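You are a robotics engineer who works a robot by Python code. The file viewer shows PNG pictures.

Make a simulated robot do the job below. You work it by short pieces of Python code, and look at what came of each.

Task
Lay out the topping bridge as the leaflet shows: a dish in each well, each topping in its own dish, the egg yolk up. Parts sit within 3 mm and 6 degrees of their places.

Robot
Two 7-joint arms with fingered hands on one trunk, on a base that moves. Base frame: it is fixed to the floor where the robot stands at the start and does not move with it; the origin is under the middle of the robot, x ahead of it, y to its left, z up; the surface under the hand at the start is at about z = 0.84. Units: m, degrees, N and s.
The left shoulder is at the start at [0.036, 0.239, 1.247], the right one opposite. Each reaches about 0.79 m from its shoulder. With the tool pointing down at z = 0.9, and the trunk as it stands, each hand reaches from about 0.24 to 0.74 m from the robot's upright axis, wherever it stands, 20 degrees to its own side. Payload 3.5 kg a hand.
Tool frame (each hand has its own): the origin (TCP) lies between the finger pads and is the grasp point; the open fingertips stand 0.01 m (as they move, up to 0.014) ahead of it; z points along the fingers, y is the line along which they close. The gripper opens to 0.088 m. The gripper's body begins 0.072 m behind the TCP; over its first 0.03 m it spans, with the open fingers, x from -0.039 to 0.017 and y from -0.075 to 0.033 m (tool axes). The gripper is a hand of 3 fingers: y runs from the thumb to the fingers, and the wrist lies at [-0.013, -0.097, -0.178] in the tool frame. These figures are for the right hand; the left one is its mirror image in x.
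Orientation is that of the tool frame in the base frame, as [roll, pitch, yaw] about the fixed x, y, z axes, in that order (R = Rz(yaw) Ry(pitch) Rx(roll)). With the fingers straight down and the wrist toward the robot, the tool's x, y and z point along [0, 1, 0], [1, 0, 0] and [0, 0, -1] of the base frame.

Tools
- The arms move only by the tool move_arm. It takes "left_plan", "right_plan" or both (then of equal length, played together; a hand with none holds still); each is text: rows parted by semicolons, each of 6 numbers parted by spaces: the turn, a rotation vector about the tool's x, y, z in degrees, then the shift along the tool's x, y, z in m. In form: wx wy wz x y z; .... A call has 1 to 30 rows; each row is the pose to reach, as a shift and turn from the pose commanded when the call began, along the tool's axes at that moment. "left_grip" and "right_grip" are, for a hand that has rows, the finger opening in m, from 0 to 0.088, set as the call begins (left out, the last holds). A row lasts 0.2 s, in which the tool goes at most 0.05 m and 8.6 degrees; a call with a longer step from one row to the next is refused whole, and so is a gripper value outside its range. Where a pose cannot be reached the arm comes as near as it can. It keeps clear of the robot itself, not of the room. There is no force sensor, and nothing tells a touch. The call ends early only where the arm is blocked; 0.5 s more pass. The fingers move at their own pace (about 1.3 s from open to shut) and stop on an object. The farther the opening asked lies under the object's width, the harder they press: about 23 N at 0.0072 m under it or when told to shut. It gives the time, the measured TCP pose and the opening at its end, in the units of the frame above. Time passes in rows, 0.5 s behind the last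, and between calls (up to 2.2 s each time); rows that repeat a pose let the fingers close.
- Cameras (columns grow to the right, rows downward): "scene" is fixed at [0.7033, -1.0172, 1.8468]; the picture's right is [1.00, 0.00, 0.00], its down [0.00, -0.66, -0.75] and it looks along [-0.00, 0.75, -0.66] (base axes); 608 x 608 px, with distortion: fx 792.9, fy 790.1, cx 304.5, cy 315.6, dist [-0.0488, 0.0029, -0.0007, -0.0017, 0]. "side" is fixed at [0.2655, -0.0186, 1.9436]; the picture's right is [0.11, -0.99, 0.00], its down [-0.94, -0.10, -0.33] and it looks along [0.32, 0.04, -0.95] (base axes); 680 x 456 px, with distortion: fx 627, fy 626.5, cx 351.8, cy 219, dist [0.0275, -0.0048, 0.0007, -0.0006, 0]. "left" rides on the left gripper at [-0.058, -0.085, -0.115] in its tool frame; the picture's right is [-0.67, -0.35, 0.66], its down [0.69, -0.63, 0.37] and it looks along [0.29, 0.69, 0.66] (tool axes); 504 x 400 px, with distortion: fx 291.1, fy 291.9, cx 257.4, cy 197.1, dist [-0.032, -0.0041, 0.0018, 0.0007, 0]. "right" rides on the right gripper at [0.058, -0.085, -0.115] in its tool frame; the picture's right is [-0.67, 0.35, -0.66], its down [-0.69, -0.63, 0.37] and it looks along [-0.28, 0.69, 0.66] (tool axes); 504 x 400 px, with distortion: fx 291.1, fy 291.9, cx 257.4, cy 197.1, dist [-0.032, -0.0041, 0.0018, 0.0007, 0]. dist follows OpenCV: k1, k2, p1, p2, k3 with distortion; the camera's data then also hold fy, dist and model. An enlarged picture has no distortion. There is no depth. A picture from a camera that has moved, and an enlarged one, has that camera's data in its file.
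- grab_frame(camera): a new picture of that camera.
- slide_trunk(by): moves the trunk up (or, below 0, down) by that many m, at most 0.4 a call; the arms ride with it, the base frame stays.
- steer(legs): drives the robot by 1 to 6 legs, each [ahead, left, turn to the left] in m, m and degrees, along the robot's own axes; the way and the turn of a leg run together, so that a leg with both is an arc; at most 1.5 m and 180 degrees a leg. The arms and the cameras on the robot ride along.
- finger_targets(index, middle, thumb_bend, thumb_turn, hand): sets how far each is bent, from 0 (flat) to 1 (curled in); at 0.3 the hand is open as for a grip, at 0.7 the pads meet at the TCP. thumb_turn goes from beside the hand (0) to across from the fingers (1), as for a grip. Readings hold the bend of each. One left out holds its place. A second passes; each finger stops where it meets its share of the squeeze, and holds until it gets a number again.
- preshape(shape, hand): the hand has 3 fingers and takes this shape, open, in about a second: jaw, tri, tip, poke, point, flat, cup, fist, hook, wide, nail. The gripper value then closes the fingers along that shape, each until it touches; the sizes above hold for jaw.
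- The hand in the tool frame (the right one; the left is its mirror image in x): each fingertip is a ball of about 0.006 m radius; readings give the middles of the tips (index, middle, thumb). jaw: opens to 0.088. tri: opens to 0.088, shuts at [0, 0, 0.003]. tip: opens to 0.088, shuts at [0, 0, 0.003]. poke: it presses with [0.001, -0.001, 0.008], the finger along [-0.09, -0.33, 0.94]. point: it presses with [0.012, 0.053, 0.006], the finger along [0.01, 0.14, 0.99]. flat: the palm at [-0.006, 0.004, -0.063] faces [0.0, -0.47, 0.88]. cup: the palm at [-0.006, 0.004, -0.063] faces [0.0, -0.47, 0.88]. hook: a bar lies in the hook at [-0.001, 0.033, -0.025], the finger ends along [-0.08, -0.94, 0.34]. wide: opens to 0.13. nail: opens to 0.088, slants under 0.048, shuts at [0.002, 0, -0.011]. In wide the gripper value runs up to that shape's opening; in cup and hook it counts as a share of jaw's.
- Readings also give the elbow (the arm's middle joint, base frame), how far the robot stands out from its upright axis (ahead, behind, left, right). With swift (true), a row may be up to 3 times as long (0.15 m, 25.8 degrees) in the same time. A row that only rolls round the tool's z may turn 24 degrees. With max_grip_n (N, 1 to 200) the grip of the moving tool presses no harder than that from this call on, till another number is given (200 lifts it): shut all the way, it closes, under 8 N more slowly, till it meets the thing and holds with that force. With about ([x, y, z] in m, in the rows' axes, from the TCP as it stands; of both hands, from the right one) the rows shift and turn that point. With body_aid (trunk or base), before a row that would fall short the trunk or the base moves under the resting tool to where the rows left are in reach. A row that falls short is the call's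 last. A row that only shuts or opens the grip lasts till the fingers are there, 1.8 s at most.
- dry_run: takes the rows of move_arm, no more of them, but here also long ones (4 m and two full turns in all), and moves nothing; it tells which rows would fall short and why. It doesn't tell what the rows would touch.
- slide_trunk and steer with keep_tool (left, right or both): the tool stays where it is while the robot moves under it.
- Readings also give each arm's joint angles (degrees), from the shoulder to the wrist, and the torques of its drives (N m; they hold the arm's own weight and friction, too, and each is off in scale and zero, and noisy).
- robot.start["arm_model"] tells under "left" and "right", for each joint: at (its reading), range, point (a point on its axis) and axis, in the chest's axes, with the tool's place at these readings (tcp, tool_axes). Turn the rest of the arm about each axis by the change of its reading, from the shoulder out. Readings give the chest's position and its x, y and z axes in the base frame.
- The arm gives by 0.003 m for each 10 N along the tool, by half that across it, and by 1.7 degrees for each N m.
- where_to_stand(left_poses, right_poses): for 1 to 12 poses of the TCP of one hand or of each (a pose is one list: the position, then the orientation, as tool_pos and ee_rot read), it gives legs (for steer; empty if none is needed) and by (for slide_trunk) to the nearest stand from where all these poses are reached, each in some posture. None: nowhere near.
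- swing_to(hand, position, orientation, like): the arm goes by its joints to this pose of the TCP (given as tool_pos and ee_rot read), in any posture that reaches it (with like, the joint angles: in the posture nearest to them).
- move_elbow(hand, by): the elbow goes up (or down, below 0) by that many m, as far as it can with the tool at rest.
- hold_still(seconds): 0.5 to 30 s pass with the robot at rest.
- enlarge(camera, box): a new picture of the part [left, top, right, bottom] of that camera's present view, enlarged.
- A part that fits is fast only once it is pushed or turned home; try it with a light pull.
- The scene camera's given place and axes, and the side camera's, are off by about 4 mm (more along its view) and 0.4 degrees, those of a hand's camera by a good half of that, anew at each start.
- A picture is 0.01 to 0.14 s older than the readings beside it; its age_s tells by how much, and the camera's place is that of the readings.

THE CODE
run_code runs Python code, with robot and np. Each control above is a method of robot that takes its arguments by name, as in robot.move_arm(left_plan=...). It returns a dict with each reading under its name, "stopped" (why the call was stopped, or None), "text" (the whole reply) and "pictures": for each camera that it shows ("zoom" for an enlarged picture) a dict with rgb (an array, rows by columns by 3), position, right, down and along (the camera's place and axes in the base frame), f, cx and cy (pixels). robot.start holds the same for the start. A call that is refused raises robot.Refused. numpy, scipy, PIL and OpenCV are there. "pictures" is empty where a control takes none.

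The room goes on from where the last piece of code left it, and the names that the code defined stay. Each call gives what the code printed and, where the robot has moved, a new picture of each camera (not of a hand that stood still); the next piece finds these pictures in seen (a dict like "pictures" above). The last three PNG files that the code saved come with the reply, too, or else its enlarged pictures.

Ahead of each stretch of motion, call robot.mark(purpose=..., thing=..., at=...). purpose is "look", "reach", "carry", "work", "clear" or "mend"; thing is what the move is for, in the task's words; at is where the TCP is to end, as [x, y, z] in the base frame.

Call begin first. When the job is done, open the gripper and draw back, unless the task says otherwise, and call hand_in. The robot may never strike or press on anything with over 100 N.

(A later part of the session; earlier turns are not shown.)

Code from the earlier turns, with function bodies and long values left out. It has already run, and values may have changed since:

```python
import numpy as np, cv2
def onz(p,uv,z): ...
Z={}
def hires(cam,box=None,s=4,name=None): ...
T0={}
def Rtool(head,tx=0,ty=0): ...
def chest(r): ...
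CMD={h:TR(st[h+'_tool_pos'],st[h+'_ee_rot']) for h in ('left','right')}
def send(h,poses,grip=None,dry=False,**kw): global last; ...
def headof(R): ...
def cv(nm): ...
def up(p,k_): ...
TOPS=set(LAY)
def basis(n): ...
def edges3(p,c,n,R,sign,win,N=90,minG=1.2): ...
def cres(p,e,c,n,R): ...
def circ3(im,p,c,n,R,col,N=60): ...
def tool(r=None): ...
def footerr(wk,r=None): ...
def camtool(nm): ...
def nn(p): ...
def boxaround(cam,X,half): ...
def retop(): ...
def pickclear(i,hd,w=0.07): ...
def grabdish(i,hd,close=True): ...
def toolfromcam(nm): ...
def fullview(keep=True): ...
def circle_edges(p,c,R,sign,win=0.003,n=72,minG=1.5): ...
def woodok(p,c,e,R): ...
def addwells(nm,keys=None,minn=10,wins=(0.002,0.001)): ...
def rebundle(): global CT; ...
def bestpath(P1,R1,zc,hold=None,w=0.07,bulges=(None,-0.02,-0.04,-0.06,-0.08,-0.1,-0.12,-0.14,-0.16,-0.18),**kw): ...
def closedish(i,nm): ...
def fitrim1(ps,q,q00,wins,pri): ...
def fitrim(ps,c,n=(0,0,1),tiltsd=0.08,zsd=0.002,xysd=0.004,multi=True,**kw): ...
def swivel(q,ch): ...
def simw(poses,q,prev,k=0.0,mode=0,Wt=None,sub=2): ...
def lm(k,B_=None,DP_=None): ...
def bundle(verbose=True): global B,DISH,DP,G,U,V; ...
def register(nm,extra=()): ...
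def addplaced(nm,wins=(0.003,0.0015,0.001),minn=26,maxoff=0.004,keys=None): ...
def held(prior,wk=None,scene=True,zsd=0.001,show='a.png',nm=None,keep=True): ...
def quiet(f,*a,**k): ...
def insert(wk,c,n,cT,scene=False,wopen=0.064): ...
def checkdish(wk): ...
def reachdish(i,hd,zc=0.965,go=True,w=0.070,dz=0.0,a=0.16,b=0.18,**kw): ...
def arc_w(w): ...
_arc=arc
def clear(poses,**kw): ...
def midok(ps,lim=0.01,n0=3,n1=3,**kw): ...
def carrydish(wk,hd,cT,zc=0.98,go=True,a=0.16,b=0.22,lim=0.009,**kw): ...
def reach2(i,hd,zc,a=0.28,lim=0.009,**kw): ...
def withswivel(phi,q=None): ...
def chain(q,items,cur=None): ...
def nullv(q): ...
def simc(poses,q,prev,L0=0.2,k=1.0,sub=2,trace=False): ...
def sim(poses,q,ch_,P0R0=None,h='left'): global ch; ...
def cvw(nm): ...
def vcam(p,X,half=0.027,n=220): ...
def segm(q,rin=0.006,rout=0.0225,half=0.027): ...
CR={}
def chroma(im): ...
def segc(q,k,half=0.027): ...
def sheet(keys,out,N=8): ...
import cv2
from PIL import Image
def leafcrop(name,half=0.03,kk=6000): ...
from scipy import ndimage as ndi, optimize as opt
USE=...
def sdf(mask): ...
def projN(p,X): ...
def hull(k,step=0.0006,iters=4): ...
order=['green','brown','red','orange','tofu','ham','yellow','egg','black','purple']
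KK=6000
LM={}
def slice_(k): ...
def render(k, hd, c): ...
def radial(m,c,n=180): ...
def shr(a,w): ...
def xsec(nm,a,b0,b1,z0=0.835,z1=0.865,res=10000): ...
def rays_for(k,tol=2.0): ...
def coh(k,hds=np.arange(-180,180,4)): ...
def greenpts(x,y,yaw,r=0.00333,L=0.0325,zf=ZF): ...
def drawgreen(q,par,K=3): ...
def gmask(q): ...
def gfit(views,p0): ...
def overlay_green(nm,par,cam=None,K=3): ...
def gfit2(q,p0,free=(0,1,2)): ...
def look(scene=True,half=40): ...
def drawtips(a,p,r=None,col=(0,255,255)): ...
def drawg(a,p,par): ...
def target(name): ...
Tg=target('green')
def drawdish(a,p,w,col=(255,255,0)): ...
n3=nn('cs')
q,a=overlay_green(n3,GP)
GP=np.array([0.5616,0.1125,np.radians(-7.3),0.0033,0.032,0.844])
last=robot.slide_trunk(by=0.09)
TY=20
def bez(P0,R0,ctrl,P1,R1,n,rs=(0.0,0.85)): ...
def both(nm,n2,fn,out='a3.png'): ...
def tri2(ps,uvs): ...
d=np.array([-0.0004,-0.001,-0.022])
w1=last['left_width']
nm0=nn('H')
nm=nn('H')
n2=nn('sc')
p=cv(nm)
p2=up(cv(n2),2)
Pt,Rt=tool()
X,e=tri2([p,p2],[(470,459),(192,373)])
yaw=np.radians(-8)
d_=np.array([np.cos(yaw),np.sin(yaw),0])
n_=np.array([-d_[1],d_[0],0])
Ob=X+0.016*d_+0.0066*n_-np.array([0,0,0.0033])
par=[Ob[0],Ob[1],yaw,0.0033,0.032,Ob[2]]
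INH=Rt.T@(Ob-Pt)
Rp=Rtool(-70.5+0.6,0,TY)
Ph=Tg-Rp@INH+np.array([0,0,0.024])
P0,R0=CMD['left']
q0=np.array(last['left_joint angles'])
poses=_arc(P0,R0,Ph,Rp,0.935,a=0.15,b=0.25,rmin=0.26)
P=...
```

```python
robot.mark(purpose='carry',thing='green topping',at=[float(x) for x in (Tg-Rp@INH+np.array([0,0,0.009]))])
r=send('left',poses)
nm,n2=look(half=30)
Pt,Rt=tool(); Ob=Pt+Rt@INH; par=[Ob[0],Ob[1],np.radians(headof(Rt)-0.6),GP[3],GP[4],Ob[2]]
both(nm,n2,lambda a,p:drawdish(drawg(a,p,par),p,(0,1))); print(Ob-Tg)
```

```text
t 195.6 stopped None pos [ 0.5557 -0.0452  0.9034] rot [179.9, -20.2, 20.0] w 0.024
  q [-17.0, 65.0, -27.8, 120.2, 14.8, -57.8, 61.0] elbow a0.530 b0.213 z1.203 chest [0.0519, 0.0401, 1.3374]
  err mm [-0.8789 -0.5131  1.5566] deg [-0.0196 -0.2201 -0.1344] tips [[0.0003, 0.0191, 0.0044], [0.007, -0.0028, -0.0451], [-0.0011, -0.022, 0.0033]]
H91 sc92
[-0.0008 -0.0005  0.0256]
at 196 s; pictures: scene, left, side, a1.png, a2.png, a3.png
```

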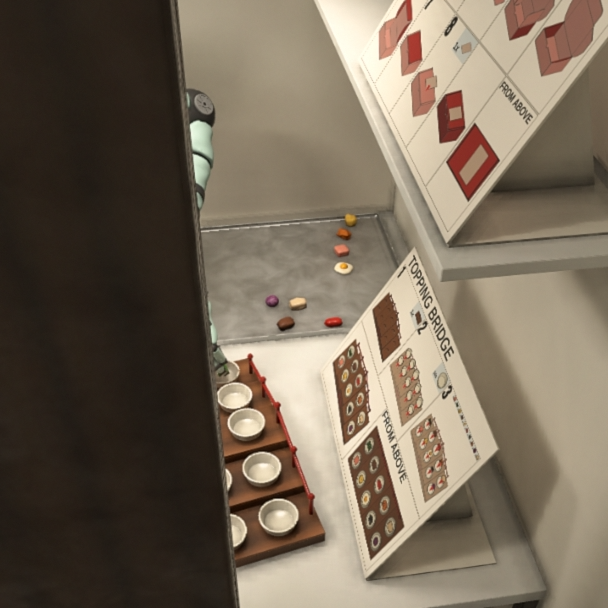

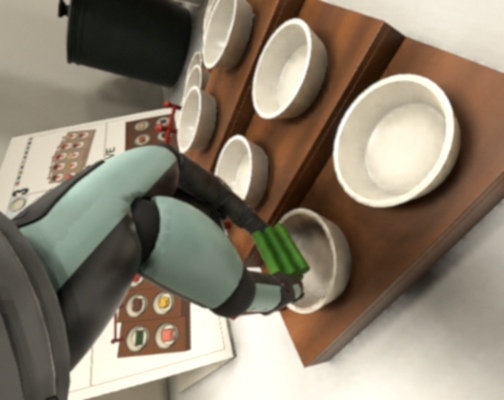

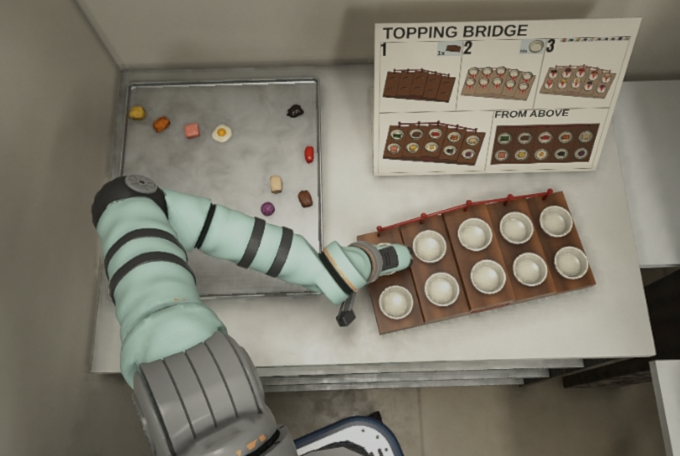

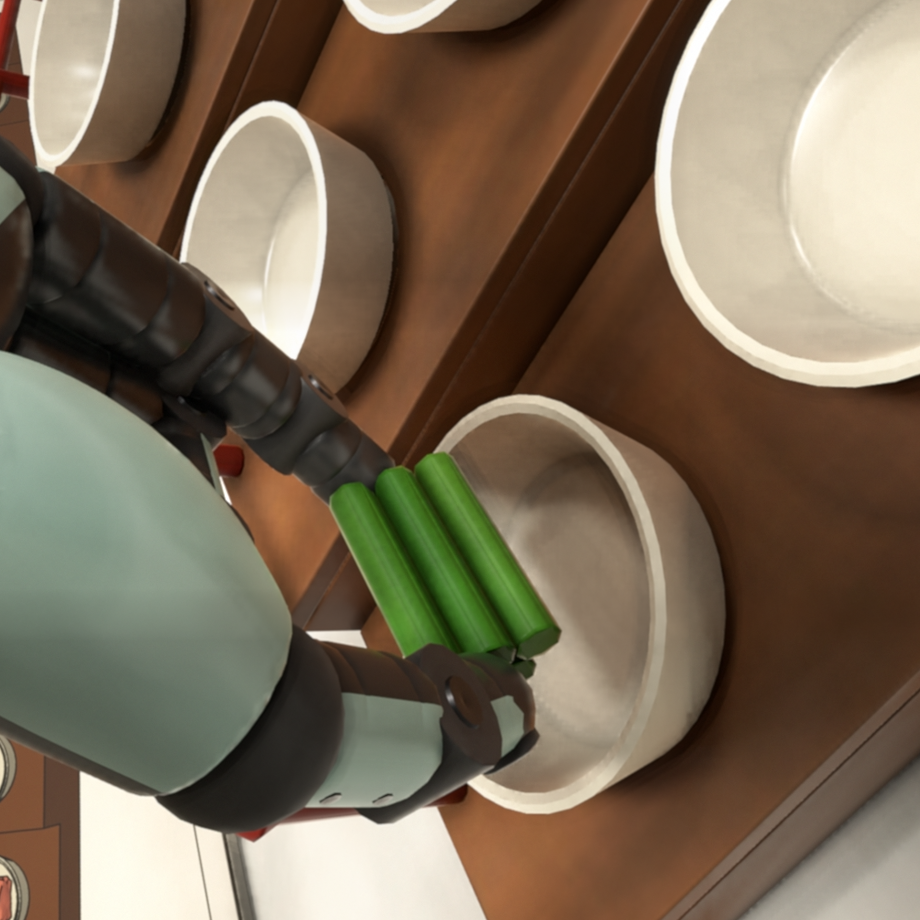

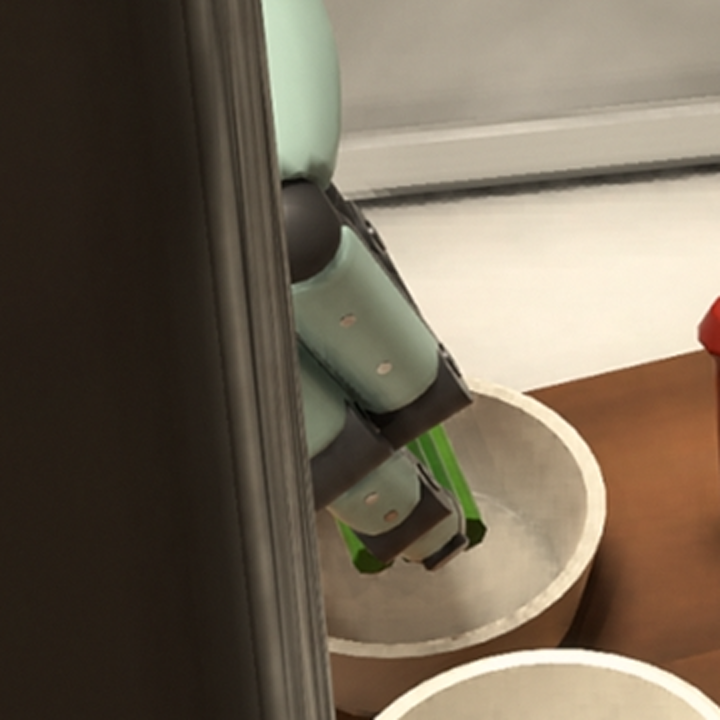

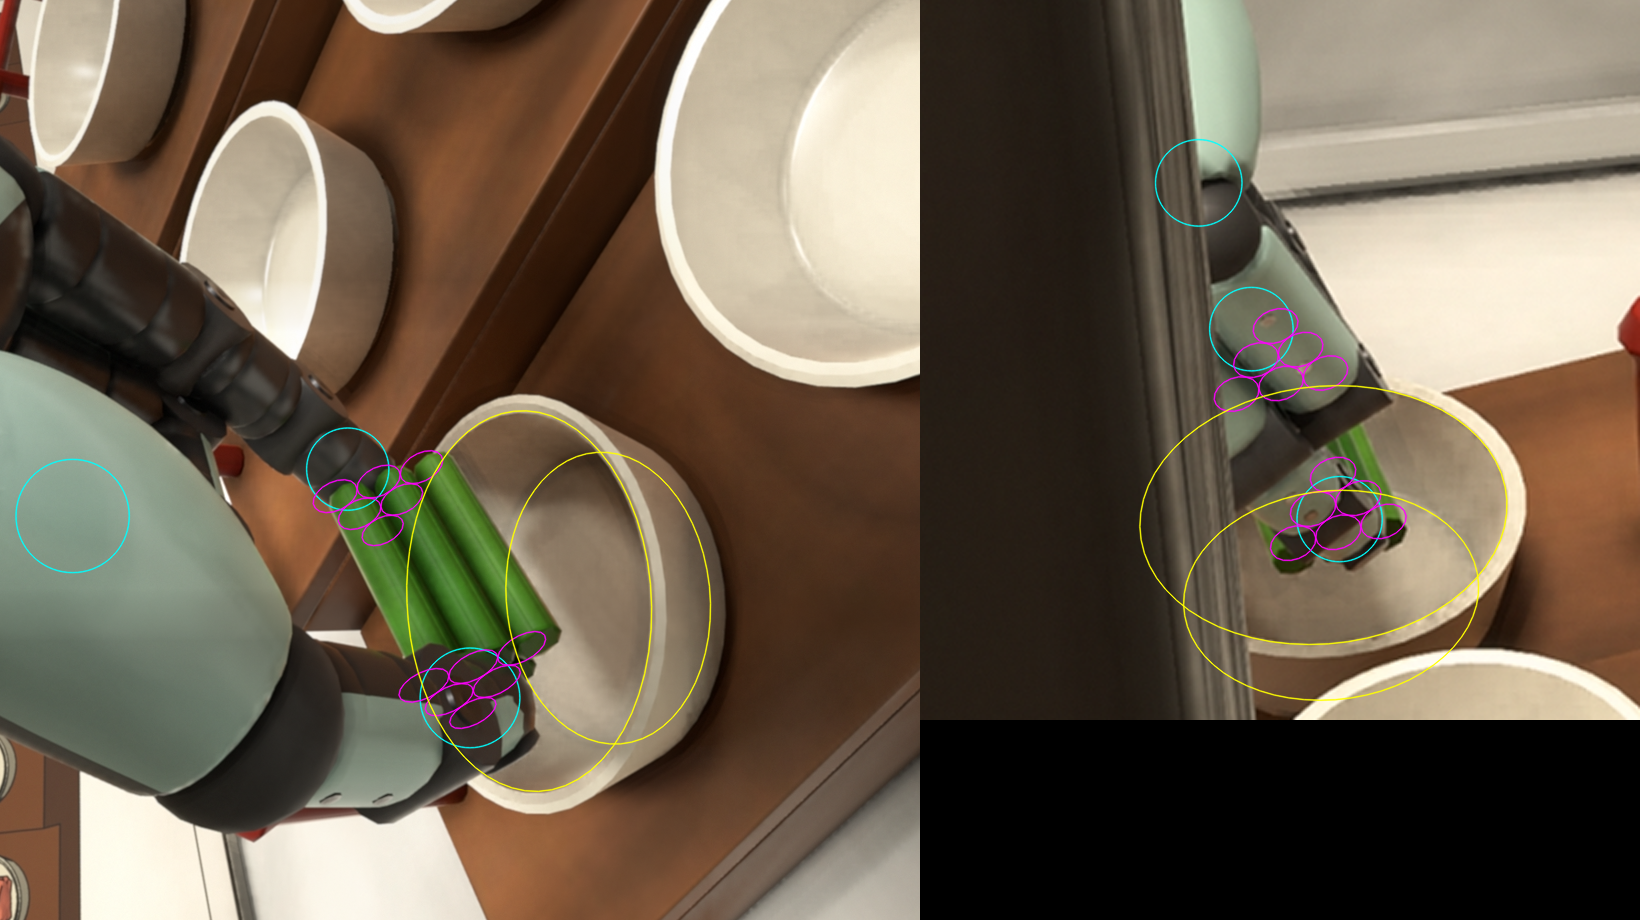

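```python
p=cv(nm); p2=up(cv(n2),2)
X,e=tri2([p,p2],[(435,465),(372,557)]); yaw=np.radians(-70.6); d_=np.array([np.cos(yaw),np.sin(yaw),0]); n_=np.array([-d_[1],d_[0],0])
Ob=X-0.016*d_+0.0066*n_-np.array([0,0,0.0033]); print(X,e,Ob-Tg)
par=[Ob[0],Ob[1],yaw,0.0033,0.032,Ob[2]]
both(nm,n2,lambda a,p:drawdish(drawg(a,p,par),p,(0,1)))
```

```text
[ 0.5564 -0.0601  0.8893] [array([ 0.1, -0.2]), array([ 0.1, -0.2])] [-0.001  -0.0009  0.0231]
at 196 s; pictures: a3.png
```

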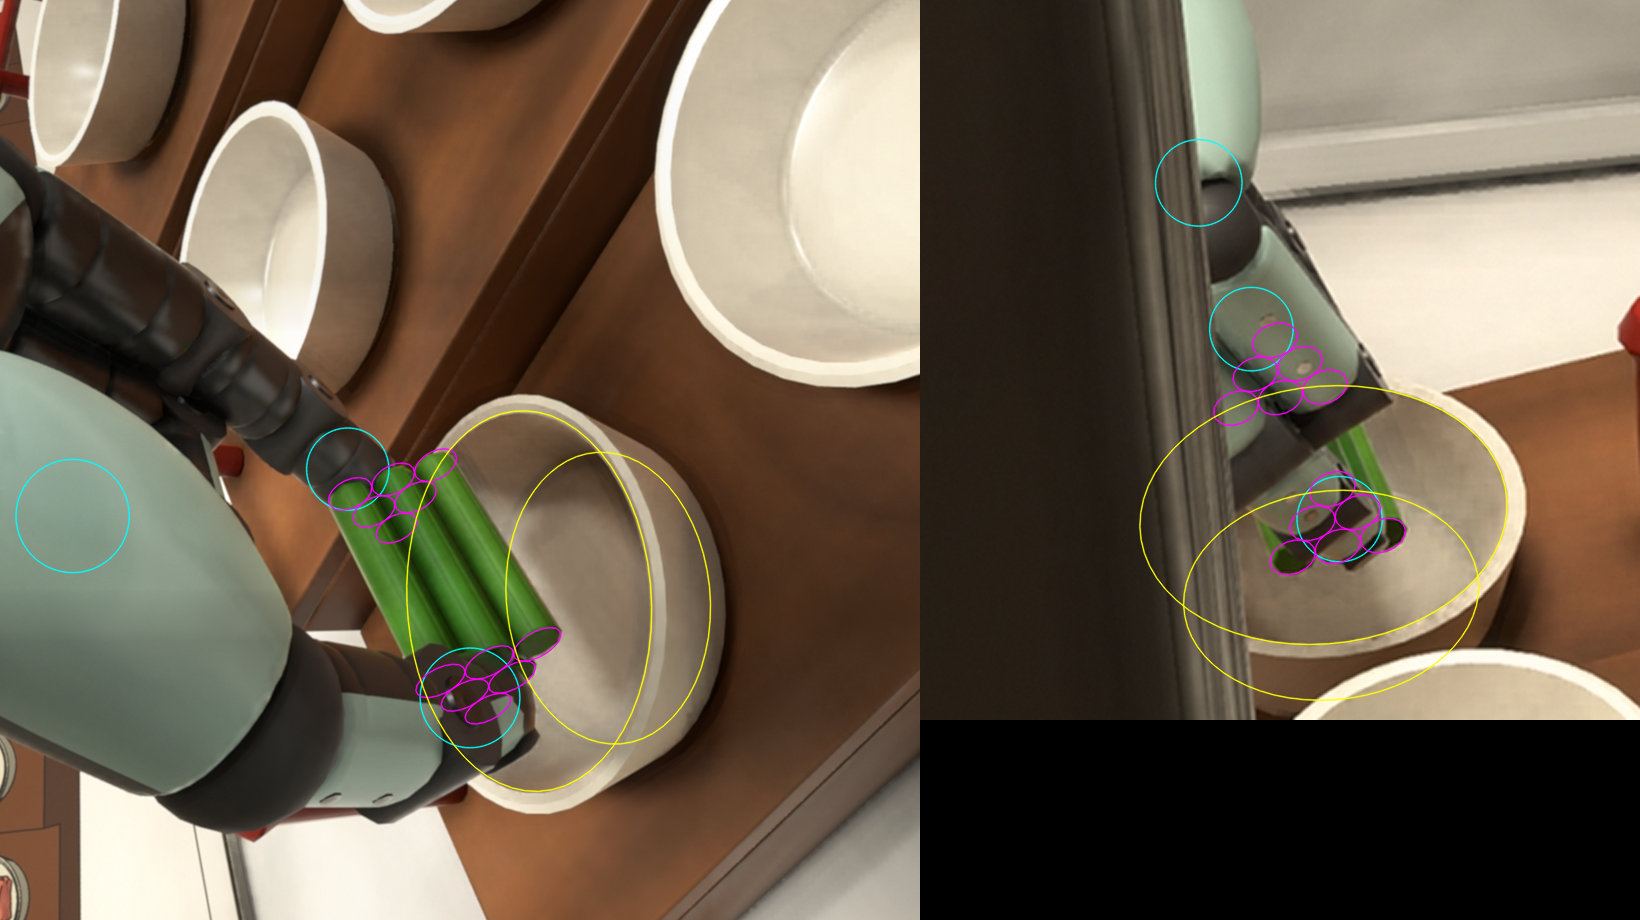

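```python
P0,R0=CMD['left']; d=np.array([0.001,0.0009,-0.0148])
r=send('left',[(P0+d*s,R0) for s in (0.35,0.75,0.95,1.0)])
nm0=nn('H'); hires('left',[225,180,365,320],5,nm0)
robot.mark(purpose='clear',thing='green topping',at=[float(x) for x in CMD['left'][0]+np.array([0,0,0.04])])
r=send('left',[CMD['left']],grip=0.035)
nm=nn('H'); hires('left',[225,180,365,320],5,nm)
Image.fromarray(np.hstack([Z[nm0]['rgb'],Z[nm]['rgb']])).save('a1.png')
P,R=tool(); n2=nn('sc'); hires('scene',boxaround('scene',P,25),6,n2); Image.fromarray(up(Z[n2],2)['rgb']).save('a2.png'); print(nm0,nm,n2)
```

```text
t 196.7 stopped None pos [ 0.5578 -0.0439  0.8884] rot [179.9, -20.2, 20.1] w 0.0238
  q [-16.6, 63.1, -28.8, 117.3, 12.5, -55.6, 60.4] elbow a0.525 b0.211 z1.190 chest [0.0519, 0.0399, 1.3375]
  err mm [ 0.2211 -0.1131  1.3566] deg [-0.0195 -0.2201 -0.0344] tips [[0.0003, 0.0191, 0.0044], [0.007, -0.0028, -0.0451], [0.0001, -0.0219, 0.0033]]
t 198.3 stopped None pos [ 0.5563 -0.0442  0.8898] rot [179.8, -20.3, 19.9] w 0.0331
  q [-16.7, 63.3, -28.7, 117.6, 12.6, -55.7, 60.4] elbow a0.524 b0.212 z1.193 chest [0.0511, 0.04, 1.3375]
  err mm [-1.2789 -0.4131  2.7566] deg [-0.0738 -0.3461 -0.2689] tips [[-0.0006, 0.0203, 0.003], [0.007, -0.0028, -0.0451], [0.0001, -0.0241, 0.0029]]
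H93 H94 sc95
at 198 s; pictures: scene, left, side, a1.png, a2.png
```

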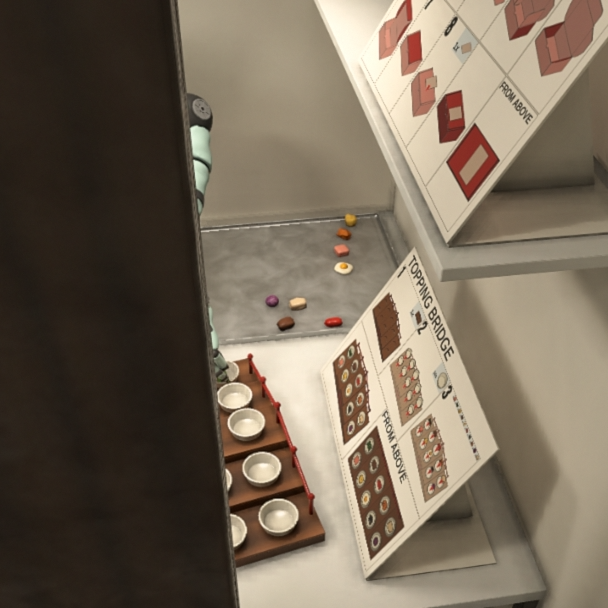

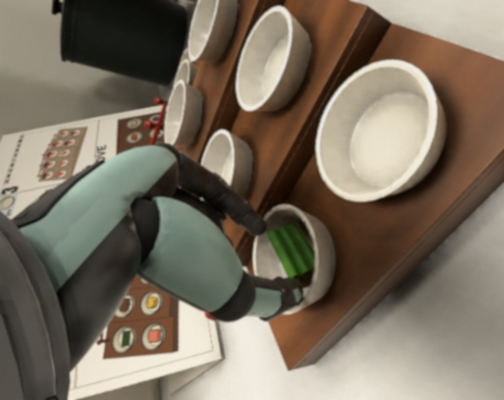

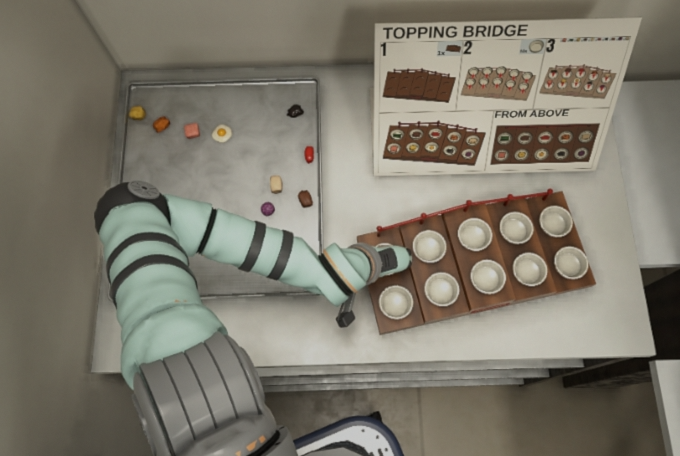

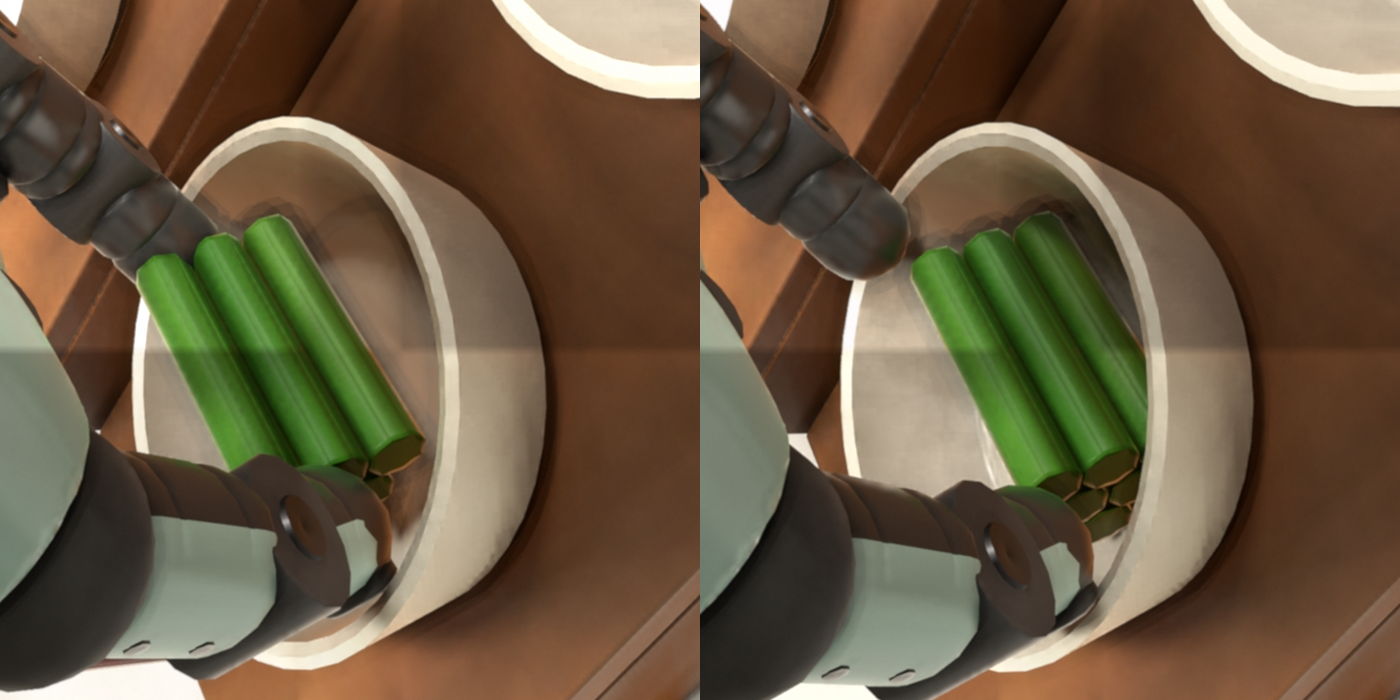

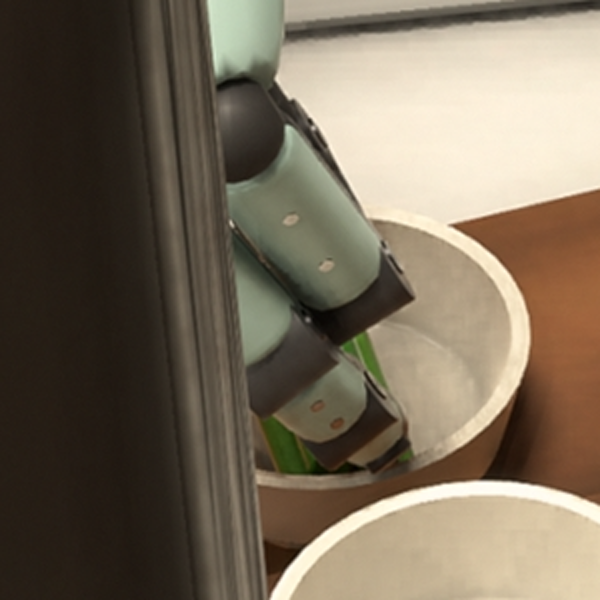

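```python
def toolof(nm_):
    # tool pose belonging to a hand picture (from its camera data)
    p=Z[nm_]; Rc_=np.array([p['right'],p['down'],p['along']]).T
    p0=Z[nm]; Rc0=np.array([p0['right'],p0['down'],p0['along']]).T; Pt,Rt=tool()
    R=Rc_@Rc0.T@Rt; P=np.array(p['position'])-R@(Rt.T@(np.array(p0['position'])-Pt)); return P,R
CAMREF=(Z[nm],tool())
def toolof(nm_):
    p=Z[nm_]; Rc_=np.array([p['right'],p['down'],p['along']]).T
    p0,(Pt,Rt)=CAMREF; Rc0=np.array([p0['right'],p0['down'],p0['along']]).T
    R=Rc_@Rc0.T@Rt; P=np.array(p['position'])-R@(Rt.T@(np.array(p0['position'])-Pt)); return P,R
for hn,sn,pts in [('H89','sc90',{'thumbIP':((365,553),(97,283)),'idxDIP':((157,68),(448,331))}),
                  ('H84','sc85',{'thumbIP':((480,757),(133,379)),'idxDIP':((299,343),(589,433)),'idxPIP':((202,263),(576,384)),'thumbtip':((509,749),(203,398)),'idxtip':((338,433),(569,432))}),
                  ('H81','sc82',{'thumbIP':((399,577),(375,460)),'idxDIP':((368,459),(527,458)),'idxPIP':((260,363),(569,356)),'thumbtip':((422,603),(412,503)),'idxtip':((408,535),(487,498))})]:
    P,R=toolof(hn)
    for k_,(u1,u2) in pts.items():
        X,e=tri2([cv(hn),up(cv(sn),2)],[u1,u2]); print(hn,k_,np.round(R.T@(X-P)*1000,1),e)
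p=cv(nm); X=onz(p,(1110-700,466),Tg[2]+0.009); 
yaw=np.radians(-70.5); Ob=np.array(X)+0.016*d_+0.0033*n_; print('green off',Ob[:2]-Tg[:2])
a=drawdish(drawg(p['rgb'].copy(),p,[Ob[0],Ob[1],yaw,0.0033,0.032,Tg[2]]),p,(0,1)); Image.fromarray(a).save('a1.png')
```

```text
H89 thumbIP [ -5.8 -30.8 -10.5] [array([-0.8,  0.3]), array([-0.1,  0.4])]
H89 idxDIP [-6.3 24.  -5.8] [array([-1.6,  0.7]), array([-0.1,  1.1])]
H84 thumbIP [ -5.9 -37.2 -12.7] [array([-2.7,  1.2]), array([-0.3,  1.9])]
H84 idxDIP [-5.4 33.6 -6.6] [array([-5. ,  2.2]), array([-0.7,  5.1])]
H84 idxPIP [ -8.7  34.5 -28.3] [array([-3.8,  1.7]), array([-0.3,  3.6])]
H84 thumbtip [  0.1 -29.9   4.4] [array([-10.1,   4.2]), array([-1.4,  8. ])]
H84 idxtip [ 2.  27.8  6.9] [array([-3.8,  1.7]), array([-0.5,  4.1])]
H81 thumbIP [ -6.2 -13.  -11.7] [array([-3.5, -0.8]), array([-1. ,  2.8])]
H81 idxDIP [-6.9  8.6 -5.9] [array([-3. , -0.5]), array([-0.7,  2.7])]
H81 idxPIP [ -8.8  15.3 -25.3] [array([-3.9, -0.2]), array([-0.4,  3.4])]
H81 thumbtip [ 0.5 -6.9  4.6] [array([-1.3, -0.3]), array([-0.4,  1.2])]
H81 idxtip [-1.7  3.4  5.2] [array([-3. , -0.7]), array([-1. ,  2.8])]
Traceback (most recent call last):
  File "code120", line 18, in <module>
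    yaw=np.radians(-70.5); Ob=np.array(X)+0.016*d_+0.0033*n_; print('green off',Ob[:2]-Tg[:2])
                                                                                ~~~~~~^~~~~~~
ValueError: operands could not be broadcast together with shapes (1,3) (2,)
at 198 s; pictures: none, as the robot has not moved
```

```python
p=cv(nm); X=np.array(onz(p,(1110-700,466),Tg[2]+0.009)).ravel()
Ob=X+0.016*d_+0.0033*n_; print('green off',Ob[:2]-Tg[:2])
a=drawdish(drawg(p['rgb'].copy(),p,[Ob[0],Ob[1],yaw,0.0033,0.032,Tg[2]]),p,(0,1)); Image.fromarray(a).save('a1.png')
# add new views of brown/tofu/purple, refine
def addview(k,nm_,fn=None):
    q=vcam(cv(nm_),np.array(T0[k])); q['mask']=(segm(q) if fn=='m' else segc(q,k)); CR[k][nm_]=q; return q
ims=[]
for k_ in ['brown','tofu','purple']:
    for v in ['H74']:
        q=addview(k_,v,'m'); a=q['rgb'].copy(); cs,_=cv2.findContours(q['mask'].astype(np.uint8),cv2.RETR_EXTERNAL,cv2.CHAIN_APPROX_NONE); cv2.drawContours(a,cs,-1,(0,255,255),1); ims.append(a)
Image.fromarray(cv2.resize(np.hstack(ims),None,fx=2,fy=2)).save('a2.png')
```

```text
green off [-0.0002  0.0001]
at 198 s; pictures: a1.png, a2.png
```

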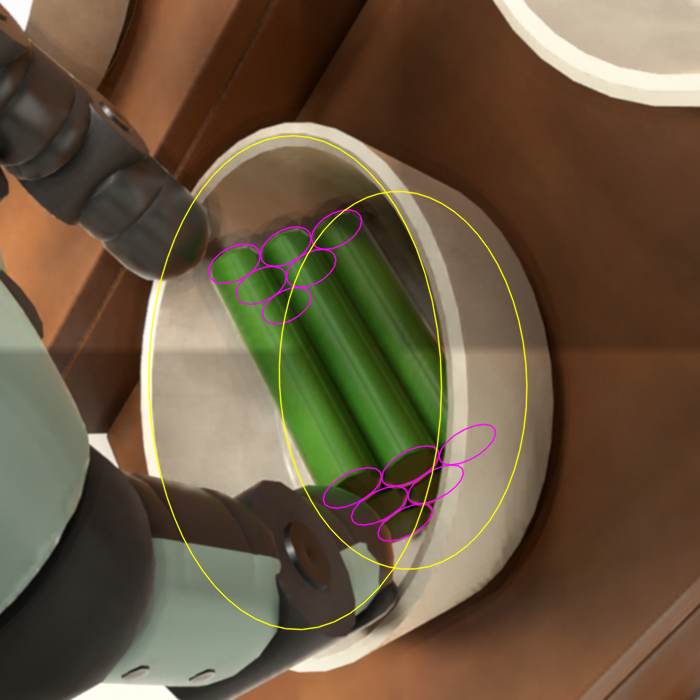

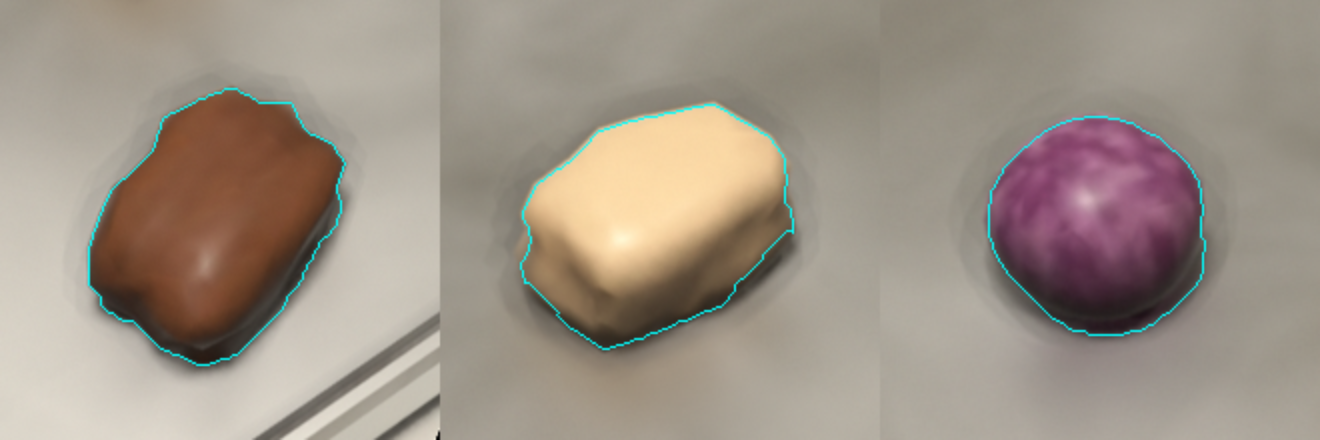

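```python
ZF=0.844
PIN=np.array([0.0002,-0.0013,0.0045])     # pinch centre (thumb ball height) in the tool frame
OBJ={'brown':dict(c=np.array([0.6639,0.1163]),up=-63,hc=0.009,hg=0.009,w=0.023)}
def pickpose(k,hd=None,tx=0,ty=0):
    o=OBJ[k]; R=Rtool(o['up'] if hd is None else hd,tx,ty); return np.r_[o['c'],ZF+o['hg']]-R@PIN,R
def show(poses): 
    for P,R in poses: print(np.round(P,4),round(headof(R),1))
P0,R0=CMD['left']; q0=np.array(last['left_joint angles'])
Pk,Rk=pickpose('brown'); Phov=Pk+np.array([0,0,0.022])
poses=_arc(P0,R0,Phov,Rk,0.935,a=0.2,b=0.25,rmin=0.26); show(poses)
print(clear(poses,w=0.033,q=q0)); q1,t_=sim(poses+[(Pk,Rk)],q0,chest(last),CMD['left']); print(t_)
p3_=_arc(Pk,Rk,target('brown')+np.array([0,0,0.038]),Rtool(19.5),0.96,a=0.2,b=0.25,rmin=0.26)
print(sim(p3_,q1,chest(last),(Pk,Rk))[1]); print(clear(p3_,w=0.023,q=q1))
```

```text
[ 0.5576 -0.0438  0.8932] -69.9
[ 0.5576 -0.0438  0.9066] -69.9
[ 0.5674 -0.0305  0.9266] -69.2
[ 0.5882 -0.0024  0.9347] -67.8
[0.6093 0.0269 0.935 ] -66.4
[0.6295 0.0567 0.935 ] -65.2
[0.6486 0.0873 0.9336] -64.0
[0.6637 0.1138 0.9197] -63.0
[0.6643 0.1151 0.8991] -63.0
[0.6643 0.1151 0.8857] -63.0
[0.6643 0.1151 0.8795] -63.0
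[('W01', 0.0042, 0.0), ('brown', 0.0082, 10.0), ('W11', 0.0089, 0.0), ('bridge', 0.0114, 0.0), ('post', 0.0209, 2.7), ('table', 0.0265, 10.0), ('purple', 0.0277, 10.0), ('tofu', 0.029, 10.0), ('rail', 0.0291, 2.3)]
q -25 79 -31 83 10 9 58 | E a0.55 b0.23 z1.27 | zmin 1.193 bmax 0.244 err 0.0000 margin 22(j4) rows 12
q 6 34 -17 103 45 -130 145 | E a0.47 b0.08 z1.09 | zmin 1.086 bmax 0.257 err 0.0000 margin 19(j1) rows 18
[('brown', -0.007, 0.0), ('table', 0.0112, 0.0), ('W11', 0.0129, 17.0), ('post', 0.0135, 17.0), ('rail', 0.017, 17.0), ('purple', 0.0267, 0.0), ('tofu', 0.0275, 0.0), ('W10', 0.0298, 17.0)]
at 198 s; pictures: none, as the robot has not moved
```

```python
robot.mark(purpose='reach',thing='brown topping',at=[float(x) for x in Pk])
r=send('left',poses,grip=0.031)
def lookobj(k,scene=True,half=26):
    nm=nn('H'); hires('left',[200,150,370,320],5,nm); n2=nn('sc')
    P,R=tool(); hires('scene',boxaround('scene',P+np.array([0,0,-0.008]),half),6,n2)
    o=OBJ[k]; C=np.r_[o['c'],ZF+o['hc']]
    def fn(a,p):
        aa=np.radians(o['up']); u=np.array([np.cos(aa),np.sin(aa),0]); rr=np.array([np.sin(aa),-np.cos(aa),0])
        cs,_=cv2.findContours(LM[k]['m'],cv2.RETR_EXTERNAL,cv2.CHAIN_APPROX_NONE); cc=(max(cs,key=len)[::3,0]-np.array(LM[k]['c']))/KK
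        X=C+np.outer(cc[:,0],rr)-np.outer(cc[:,1],u); cv2.polylines(a,[np.round(projN(p,X)*8).astype(np.int32)],True,(255,0,255),1,cv2.LINE_AA,3)
        uv=projN(p,C[None])[0]; cv2.drawMarker(a,tuple(np.round(uv).astype(int)),(255,0,255),cv2.MARKER_CROSS,14,1); return a
    both(nm,n2,fn,'a1.png'); print(nm,n2); return nm,n2
def centroid(k,nm_,m=None):
    o=OBJ[k]; C=np.r_[o['c'],ZF+o['hc']]; q=vcam(cv(nm_),C); q['mask']=segm(q) if m=='m' else segc(q,k)
    cy,cx=ndi.center_of_mass(q['mask']); X=np.array(onz(q,(cx,cy),C[2])).ravel(); CR[k][nm_]=q
    a=q['rgb'].copy(); cs,_=cv2.findContours(q['mask'].astype(np.uint8),cv2.RETR_EXTERNAL,cv2.CHAIN_APPROX_NONE); cv2.drawContours(a,cs,-1,(0,255,255),1)
    return X,a
nm,n2=lookobj('brown')
X,a=centroid('brown',nm); X2,a2=centroid('brown',nm,'m'); Image.fromarray(cv2.resize(np.hstack([a,a2]),None,fx=2,fy=2)).save('a2.png')
Pt,Rt=tool(); print(X,X2,'pinch',Pt+Rt@PIN)
```

```text
t 201.1 stopped None pos [0.6625 0.1153 0.8796] rot [179.8, -0.1, 26.8] w 0.0318
  q [-31.8, 82.6, -25.0, 88.8, 12.5, 8.0, 59.3] elbow a0.554 b0.237 z1.295 chest [0.0522, 0.0416, 1.3356]
  err mm [-1.812   0.2491  0.1   ] deg [-0.1331 -0.1797 -0.2002] tips [[-0.0006, 0.0203, 0.003], [0.0076, -0.0044, -0.04], [-0.0004, -0.0217, 0.0017]]
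H96 sc97
[0.6598 0.1147 0.853 ] [0.659  0.1162 0.853 ] pinch [0.6621 0.1165 0.8751]
at 201 s; pictures: scene, left, side, a1.png, a2.png
```

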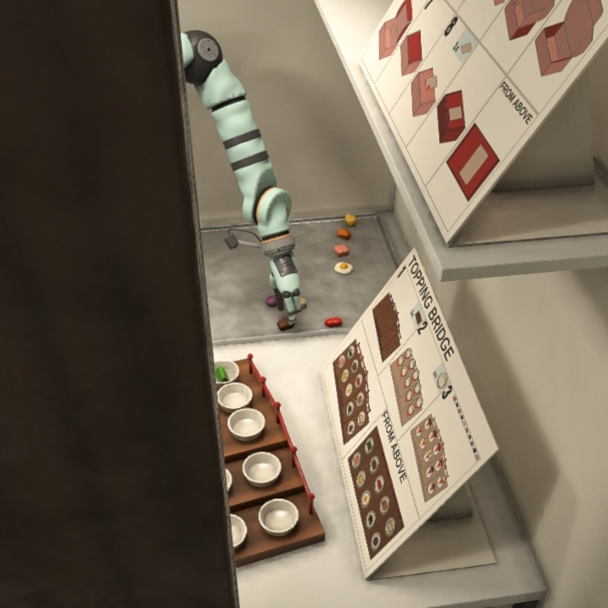

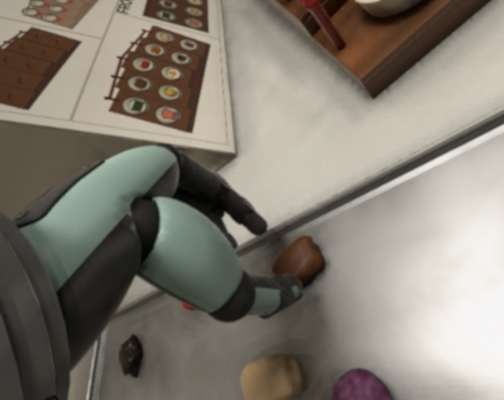

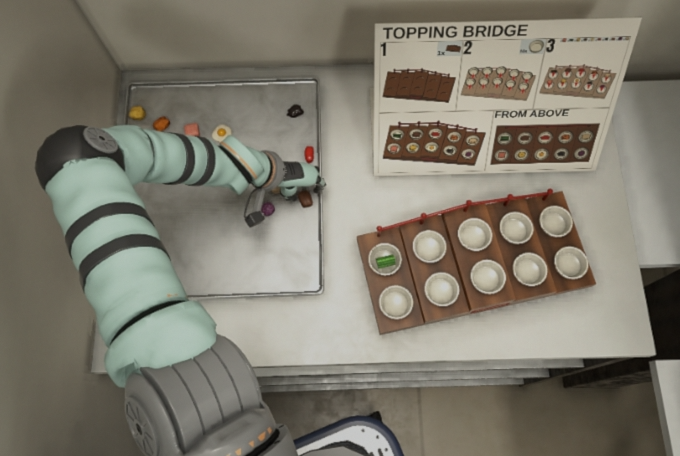

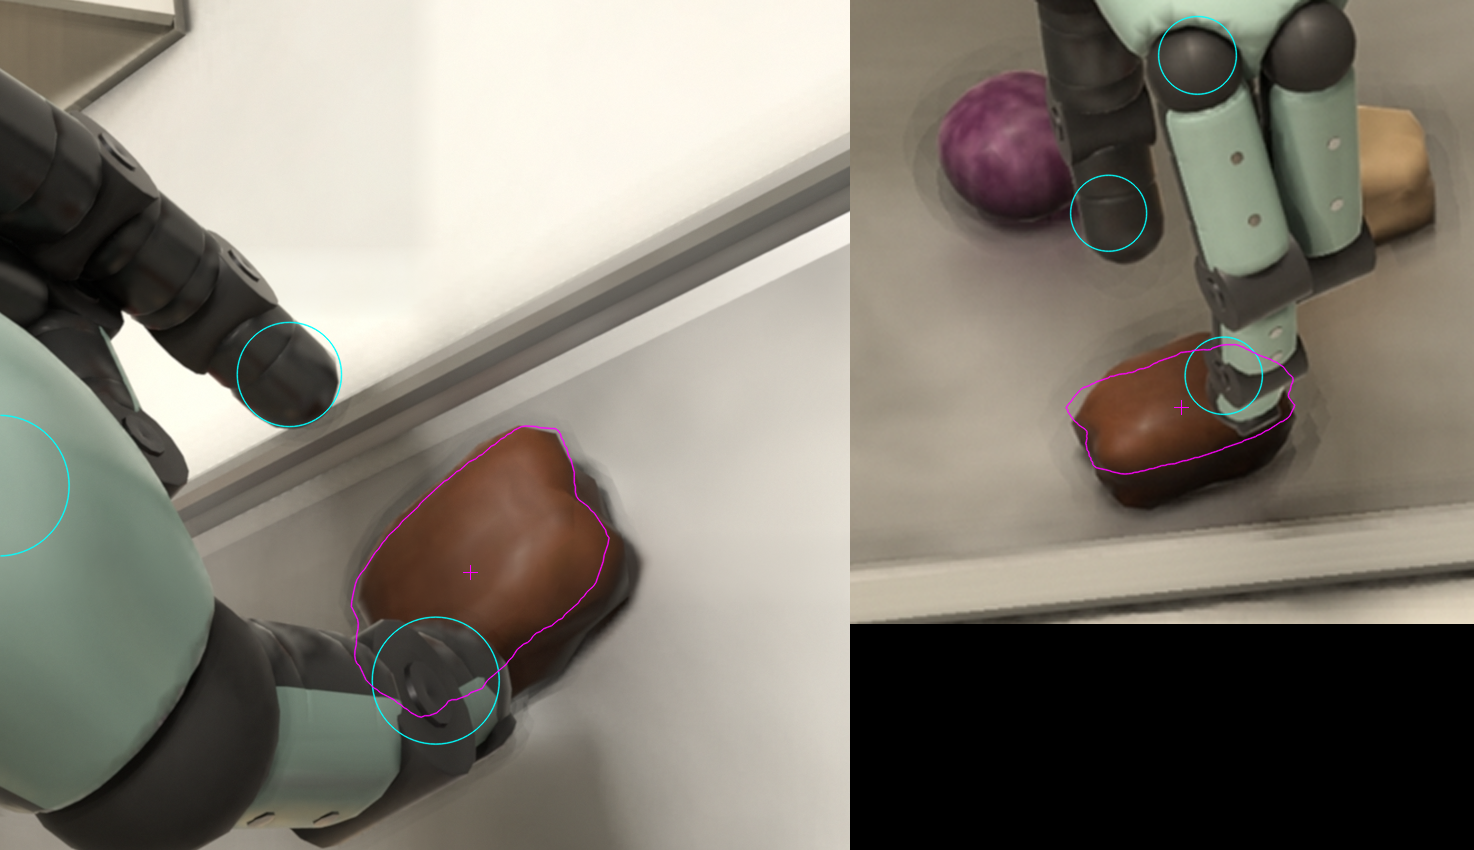

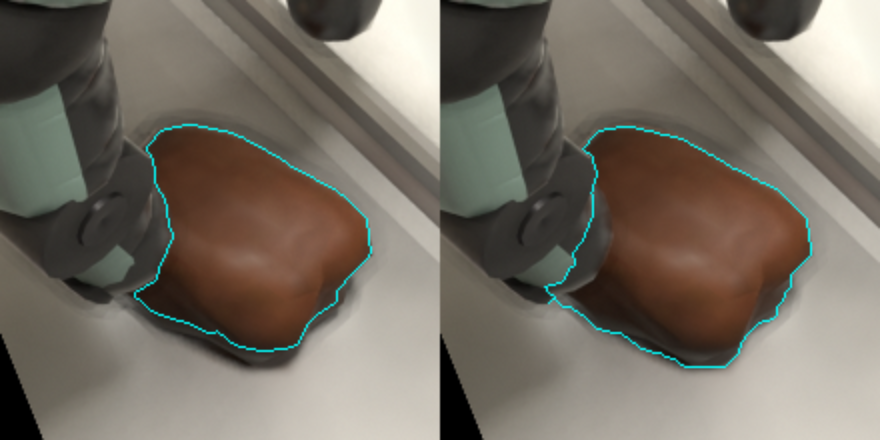

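```python
ims=[];ims2=[]
for k_ in order[1:]:
    qs=[];uv=[]
    for v in ['sideT2','scT2']:
        q=vcam(cv(v),np.array(T0[k_])); m=CR[k_][v]['mask'] if v in CR[k_] else segm(q); cy,cx=ndi.center_of_mass(m); qs.append(q); uv.append((cx,cy))
        a=q['rgb'].copy(); cs,_=cv2.findContours(m.astype(np.uint8),cv2.RETR_EXTERNAL,cv2.CHAIN_APPROX_NONE); cv2.drawContours(a,cs,-1,(0,255,255),1); (ims if v=='sideT2' else ims2).append(a)
    X,e=tri2(qs,uv); print(k_,np.round(X,4),'hc',round((X[2]-ZF)*1000,1),e)
Image.fromarray(np.vstack([np.hstack(ims),np.hstack(ims2)])).save('a1.png')
n3=nn('cs'); hires('side',boxaround('side',Tg,22),6,n3); q=vcam(cv(n3),Tg+np.array([0,0,0.008])); G3,e=gfit2(q,[Tg[0],Tg[1],np.radians(-70.5),0.0033,0.032,Tg[2]]); print('green',(G3[:2]-Tg[:2])*1000,np.degrees(G3[2]),e); Image.fromarray(drawgreen(q,G3,2)).save('a2.png')
```

```text
brown [0.6642 0.1164 0.8506] hc 6.6 [array([-0. , -0.1]), array([-0.1,  0. ])]
red [0.7546 0.1215 0.8507] hc 6.7 [array([0. , 0.2]), array([ 0.2, -0.1])]
orange [0.7858 0.4144 0.8499] hc 5.9 [array([ 0.3, -1.1]), array([-0.9,  0.7])]
tofu [0.6866 0.1749 0.8506] hc 6.6 [array([ 0. , -0.5]), array([-0.4,  0.2])]
ham [0.7783 0.3527 0.8503] hc 6.3 [array([ 0. , -0.2]), array([-0.2,  0.1])]
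yellow [0.802  0.4634 0.8534] hc 9.4 [array([ 0.3, -0.8]), array([-0.7,  0.5])]
egg [0.781  0.2954 0.8466] hc 2.6 [array([ 0.1, -0.7]), array([-0.6,  0.4])]
Traceback (most recent call last):
  File "code124", line 5, in <module>
    q=vcam(cv(v),np.array(T0[k_])); m=CR[k_][v]['mask'] if v in CR[k_] else segm(q); cy,cx=ndi.center_of_mass(m); qs.append(q); uv.append((cx,cy))
                                                                            ~~~~^^^
  File "code85", line 22, in segm
    cv2.grabCut(np.ascontiguousarray(q['rgb']),m,None,np.zeros((1,65)),np.zeros((1,65)),5,cv2.GC_INIT_WITH_MASK)
    ~~~~~~~~~~~^^^^^^^^^^^^^^^^^^^^^^^^^^^^^^^^^^^^^^^^^^^^^^^^^^^^^^^^^^^^^^^^^^^^^^^^^^^^^^^^^^^^^^^^^^^^^^^^^
cv2.error: OpenCV(4.12.0) /io/opencv/modules/imgproc/src/grabcut.cpp:386: error: (-215:Assertion failed) !bgdSamples.empty() && !fgdSamples.empty() in function 'initGMMs'
at 201 s; pictures: none, as the robot has not moved
```

```python
def sqpts(p):
    x,y,z,yaw,a,b,c,e1,e2=p; et=np.linspace(-np.pi/2,np.pi/2,19); om=np.linspace(0,2*np.pi,48,endpoint=False)
    f=lambda v,e:np.sign(v)*np.abs(v)**e
    X=a*np.outer(f(np.cos(et),e1),f(np.cos(om),e2)); Y=b*np.outer(f(np.cos(et),e1),f(np.sin(om),e2)); Zz=c*np.outer(f(np.sin(et),e1),np.ones(48))
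    return np.c_[x+X.ravel()*np.cos(yaw)-Y.ravel()*np.sin(yaw),y+X.ravel()*np.sin(yaw)+Y.ravel()*np.cos(yaw),z+Zz.ravel()]
SQ={}
def sqfit(k,up_,views=None):
    views=views or USE[k]; ang=np.radians(np.arange(0,360,10)); Dn=np.c_[np.cos(ang),np.sin(ang)]; data=[]
    for v in views:
        q=CR[k][v]; ys,xs=np.nonzero(q['mask']); data.append((q,(np.c_[xs,ys]@Dn.T).max(0)+0.5,v in('sideT2','scT2')))
    def res(x):
        P=sqpts(x[:9]); o=[]
        for i,(q,s,fix) in enumerate(data):
            off=x[9+2*i:11+2*i]; o.append((projN(q,P)@Dn.T).max(0)+Dn@off-s); o.append(off*(6 if fix else 0.5))
        return np.concatenate(o)
    x0=np.r_[T0[k],np.radians(up_-90),0.016,0.011,0.008,0.6,0.6,np.zeros(2*len(data))]
    lo=np.full(len(x0),-np.inf); hi=-lo; lo[7:9]=0.15; hi[7:9]=1.6
    r=opt.least_squares(res,x0,loss='soft_l1',f_scale=2,bounds=(lo,hi),x_scale=np.r_[[1e-3]*3,.05,[1e-3]*3,.1,.1,np.ones(2*len(data))*4]); x=r.x; SQ[k]=x[:9]
    print(k,np.round(x[:3],4),'up',round(np.degrees(x[3])+90,1),'size',np.round(2000*x[4:7],1),'e',np.round(x[7:9],2),'bottom',round(x[2]-x[6],4),'rms px',round(float(np.sqrt(np.mean(r.fun**2))),1))
for k_,u_ in [('brown',-63),('red',96),('tofu',104),('ham',108),('orange',70),('yellow',0),('black',36),('purple',90)]: sqfit(k_,u_)
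n3=nn('cs'); hires('side',boxaround('side',Tg,22),6,n3); q=vcam(cv(n3),Tg+np.array([0,0,0.008])); G3,e=gfit2(q,[Tg[0],Tg[1],np.radians(-70.5),0.0033,0.032,Tg[2]]); print('green',(G3[:2]-Tg[:2])*1000,np.degrees(G3[2]),e); Image.fromarray(drawgreen(q,G3,2)).save('a2.png')
```

```text
brown [0.6643 0.1164 0.8505] up -59.1 size [33.9 23.9 20.4] e [0.71 0.66] bottom 0.8403 rms px 1.8
red [0.7545 0.1214 0.8507] up 97.4 size [34.8 17.7 15.2] e [0.69 0.78] bottom 0.8431 rms px 1.7
tofu [0.6867 0.1752 0.8502] up 103.6 size [33.4 22.4 15.7] e [0.26 0.59] bottom 0.8424 rms px 1.5
ham [0.7783 0.3525 0.8502] up 111.0 size [26.3 27.3 17.3] e [0.41 0.34] bottom 0.8416 rms px 1.4
orange [0.7854 0.4142 0.8501] up 52.0 size [32.9 21.2 16.2] e [0.41 0.67] bottom 0.8419 rms px 2.2
yellow [0.8017 0.4634 0.8537] up 31.6 size [30.6 26.6 22.8] e [0.53 1.12] bottom 0.8423 rms px 1.7
black [0.8422 0.1615 0.8502] up 28.2 size [34.5 24.6 16.9] e [0.89 0.9 ] bottom 0.8417 rms px 4.0
purple [0.6366 0.1827 0.8502] up 83.3 size [26.9 26.4 27.6] e [1.08 1.13] bottom 0.8364 rms px 1.4
green [-0.9321 -1.0727] -70.65520930581685 0.5790886669396901
at 201 s; pictures: a2.png
```

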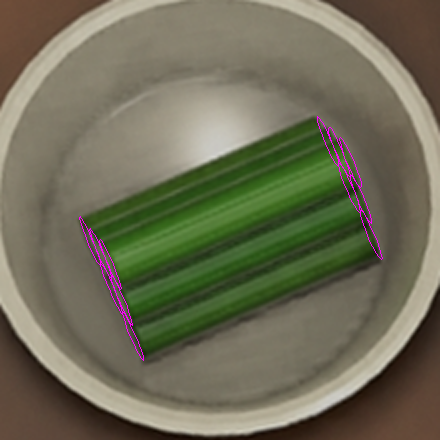

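```python
ZF=0.843
for k_ in OBJ: OBJ[k_].update(hc=0.0075,hg=0.008)
def inhand(prefix='H'):
    nm=nn(prefix); hires('left',[225,195,345,315],6,nm); return nm
def gap(): 
    t=np.array(last['left_fingertips']); return round(float(np.linalg.norm(t[0]-t[2])-0.012),4)
P0,R0=CMD['left']; d=np.array([0.0,0.0,-0.0243])
r=send('left',[(P0+d*s,R0) for s in (0.3,0.7,0.93,1.0)])
n_a=inhand()
r=send('left',[CMD['left']],grip=0.0,max_grip_n=2); print('gap',gap())
n_b=inhand()
Image.fromarray(np.hstack([Z[n_a]['rgb'],Z[n_b]['rgb']])).save('a2.png')
nm,n2=lookobj('brown'); print(n_a,n_b)
```

```text
t 202.2 stopped None pos [0.6639 0.1148 0.8575] rot [179.8, -0.1, 26.8] w 0.0318
  q [-27.1, 79.1, -29.4, 84.5, 10.7, 9.1, 58.4] elbow a0.549 b0.235 z1.276 chest [0.052, 0.0417, 1.3356]
  err mm [-0.412  -0.2509  2.3   ] deg [-0.1331 -0.1797 -0.2002] tips [[-0.0009, 0.0193, 0.0027], [0.0076, -0.0044, -0.04], [-0.0004, -0.0217, 0.0017]]
t 203.3 stopped None pos [0.6641 0.1146 0.8575] rot [179.8, -0.1, 26.8] w 0.0219
  q [-27.1, 79.2, -29.4, 84.5, 10.8, 9.1, 58.4] elbow a0.549 b0.235 z1.276 chest [0.0521, 0.0414, 1.3356]
  err mm [-0.212  -0.4509  2.3   ] deg [-0.1331 -0.1797 -0.2002] tips [[0.0, 0.0151, 0.0025], [0.0068, -0.0026, -0.041], [0.0001, -0.0179, 0.0016]]
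gap 0.021
H101 sc102
H99 H100
at 203 s; pictures: scene, left, side, a2.png, a1.png
```

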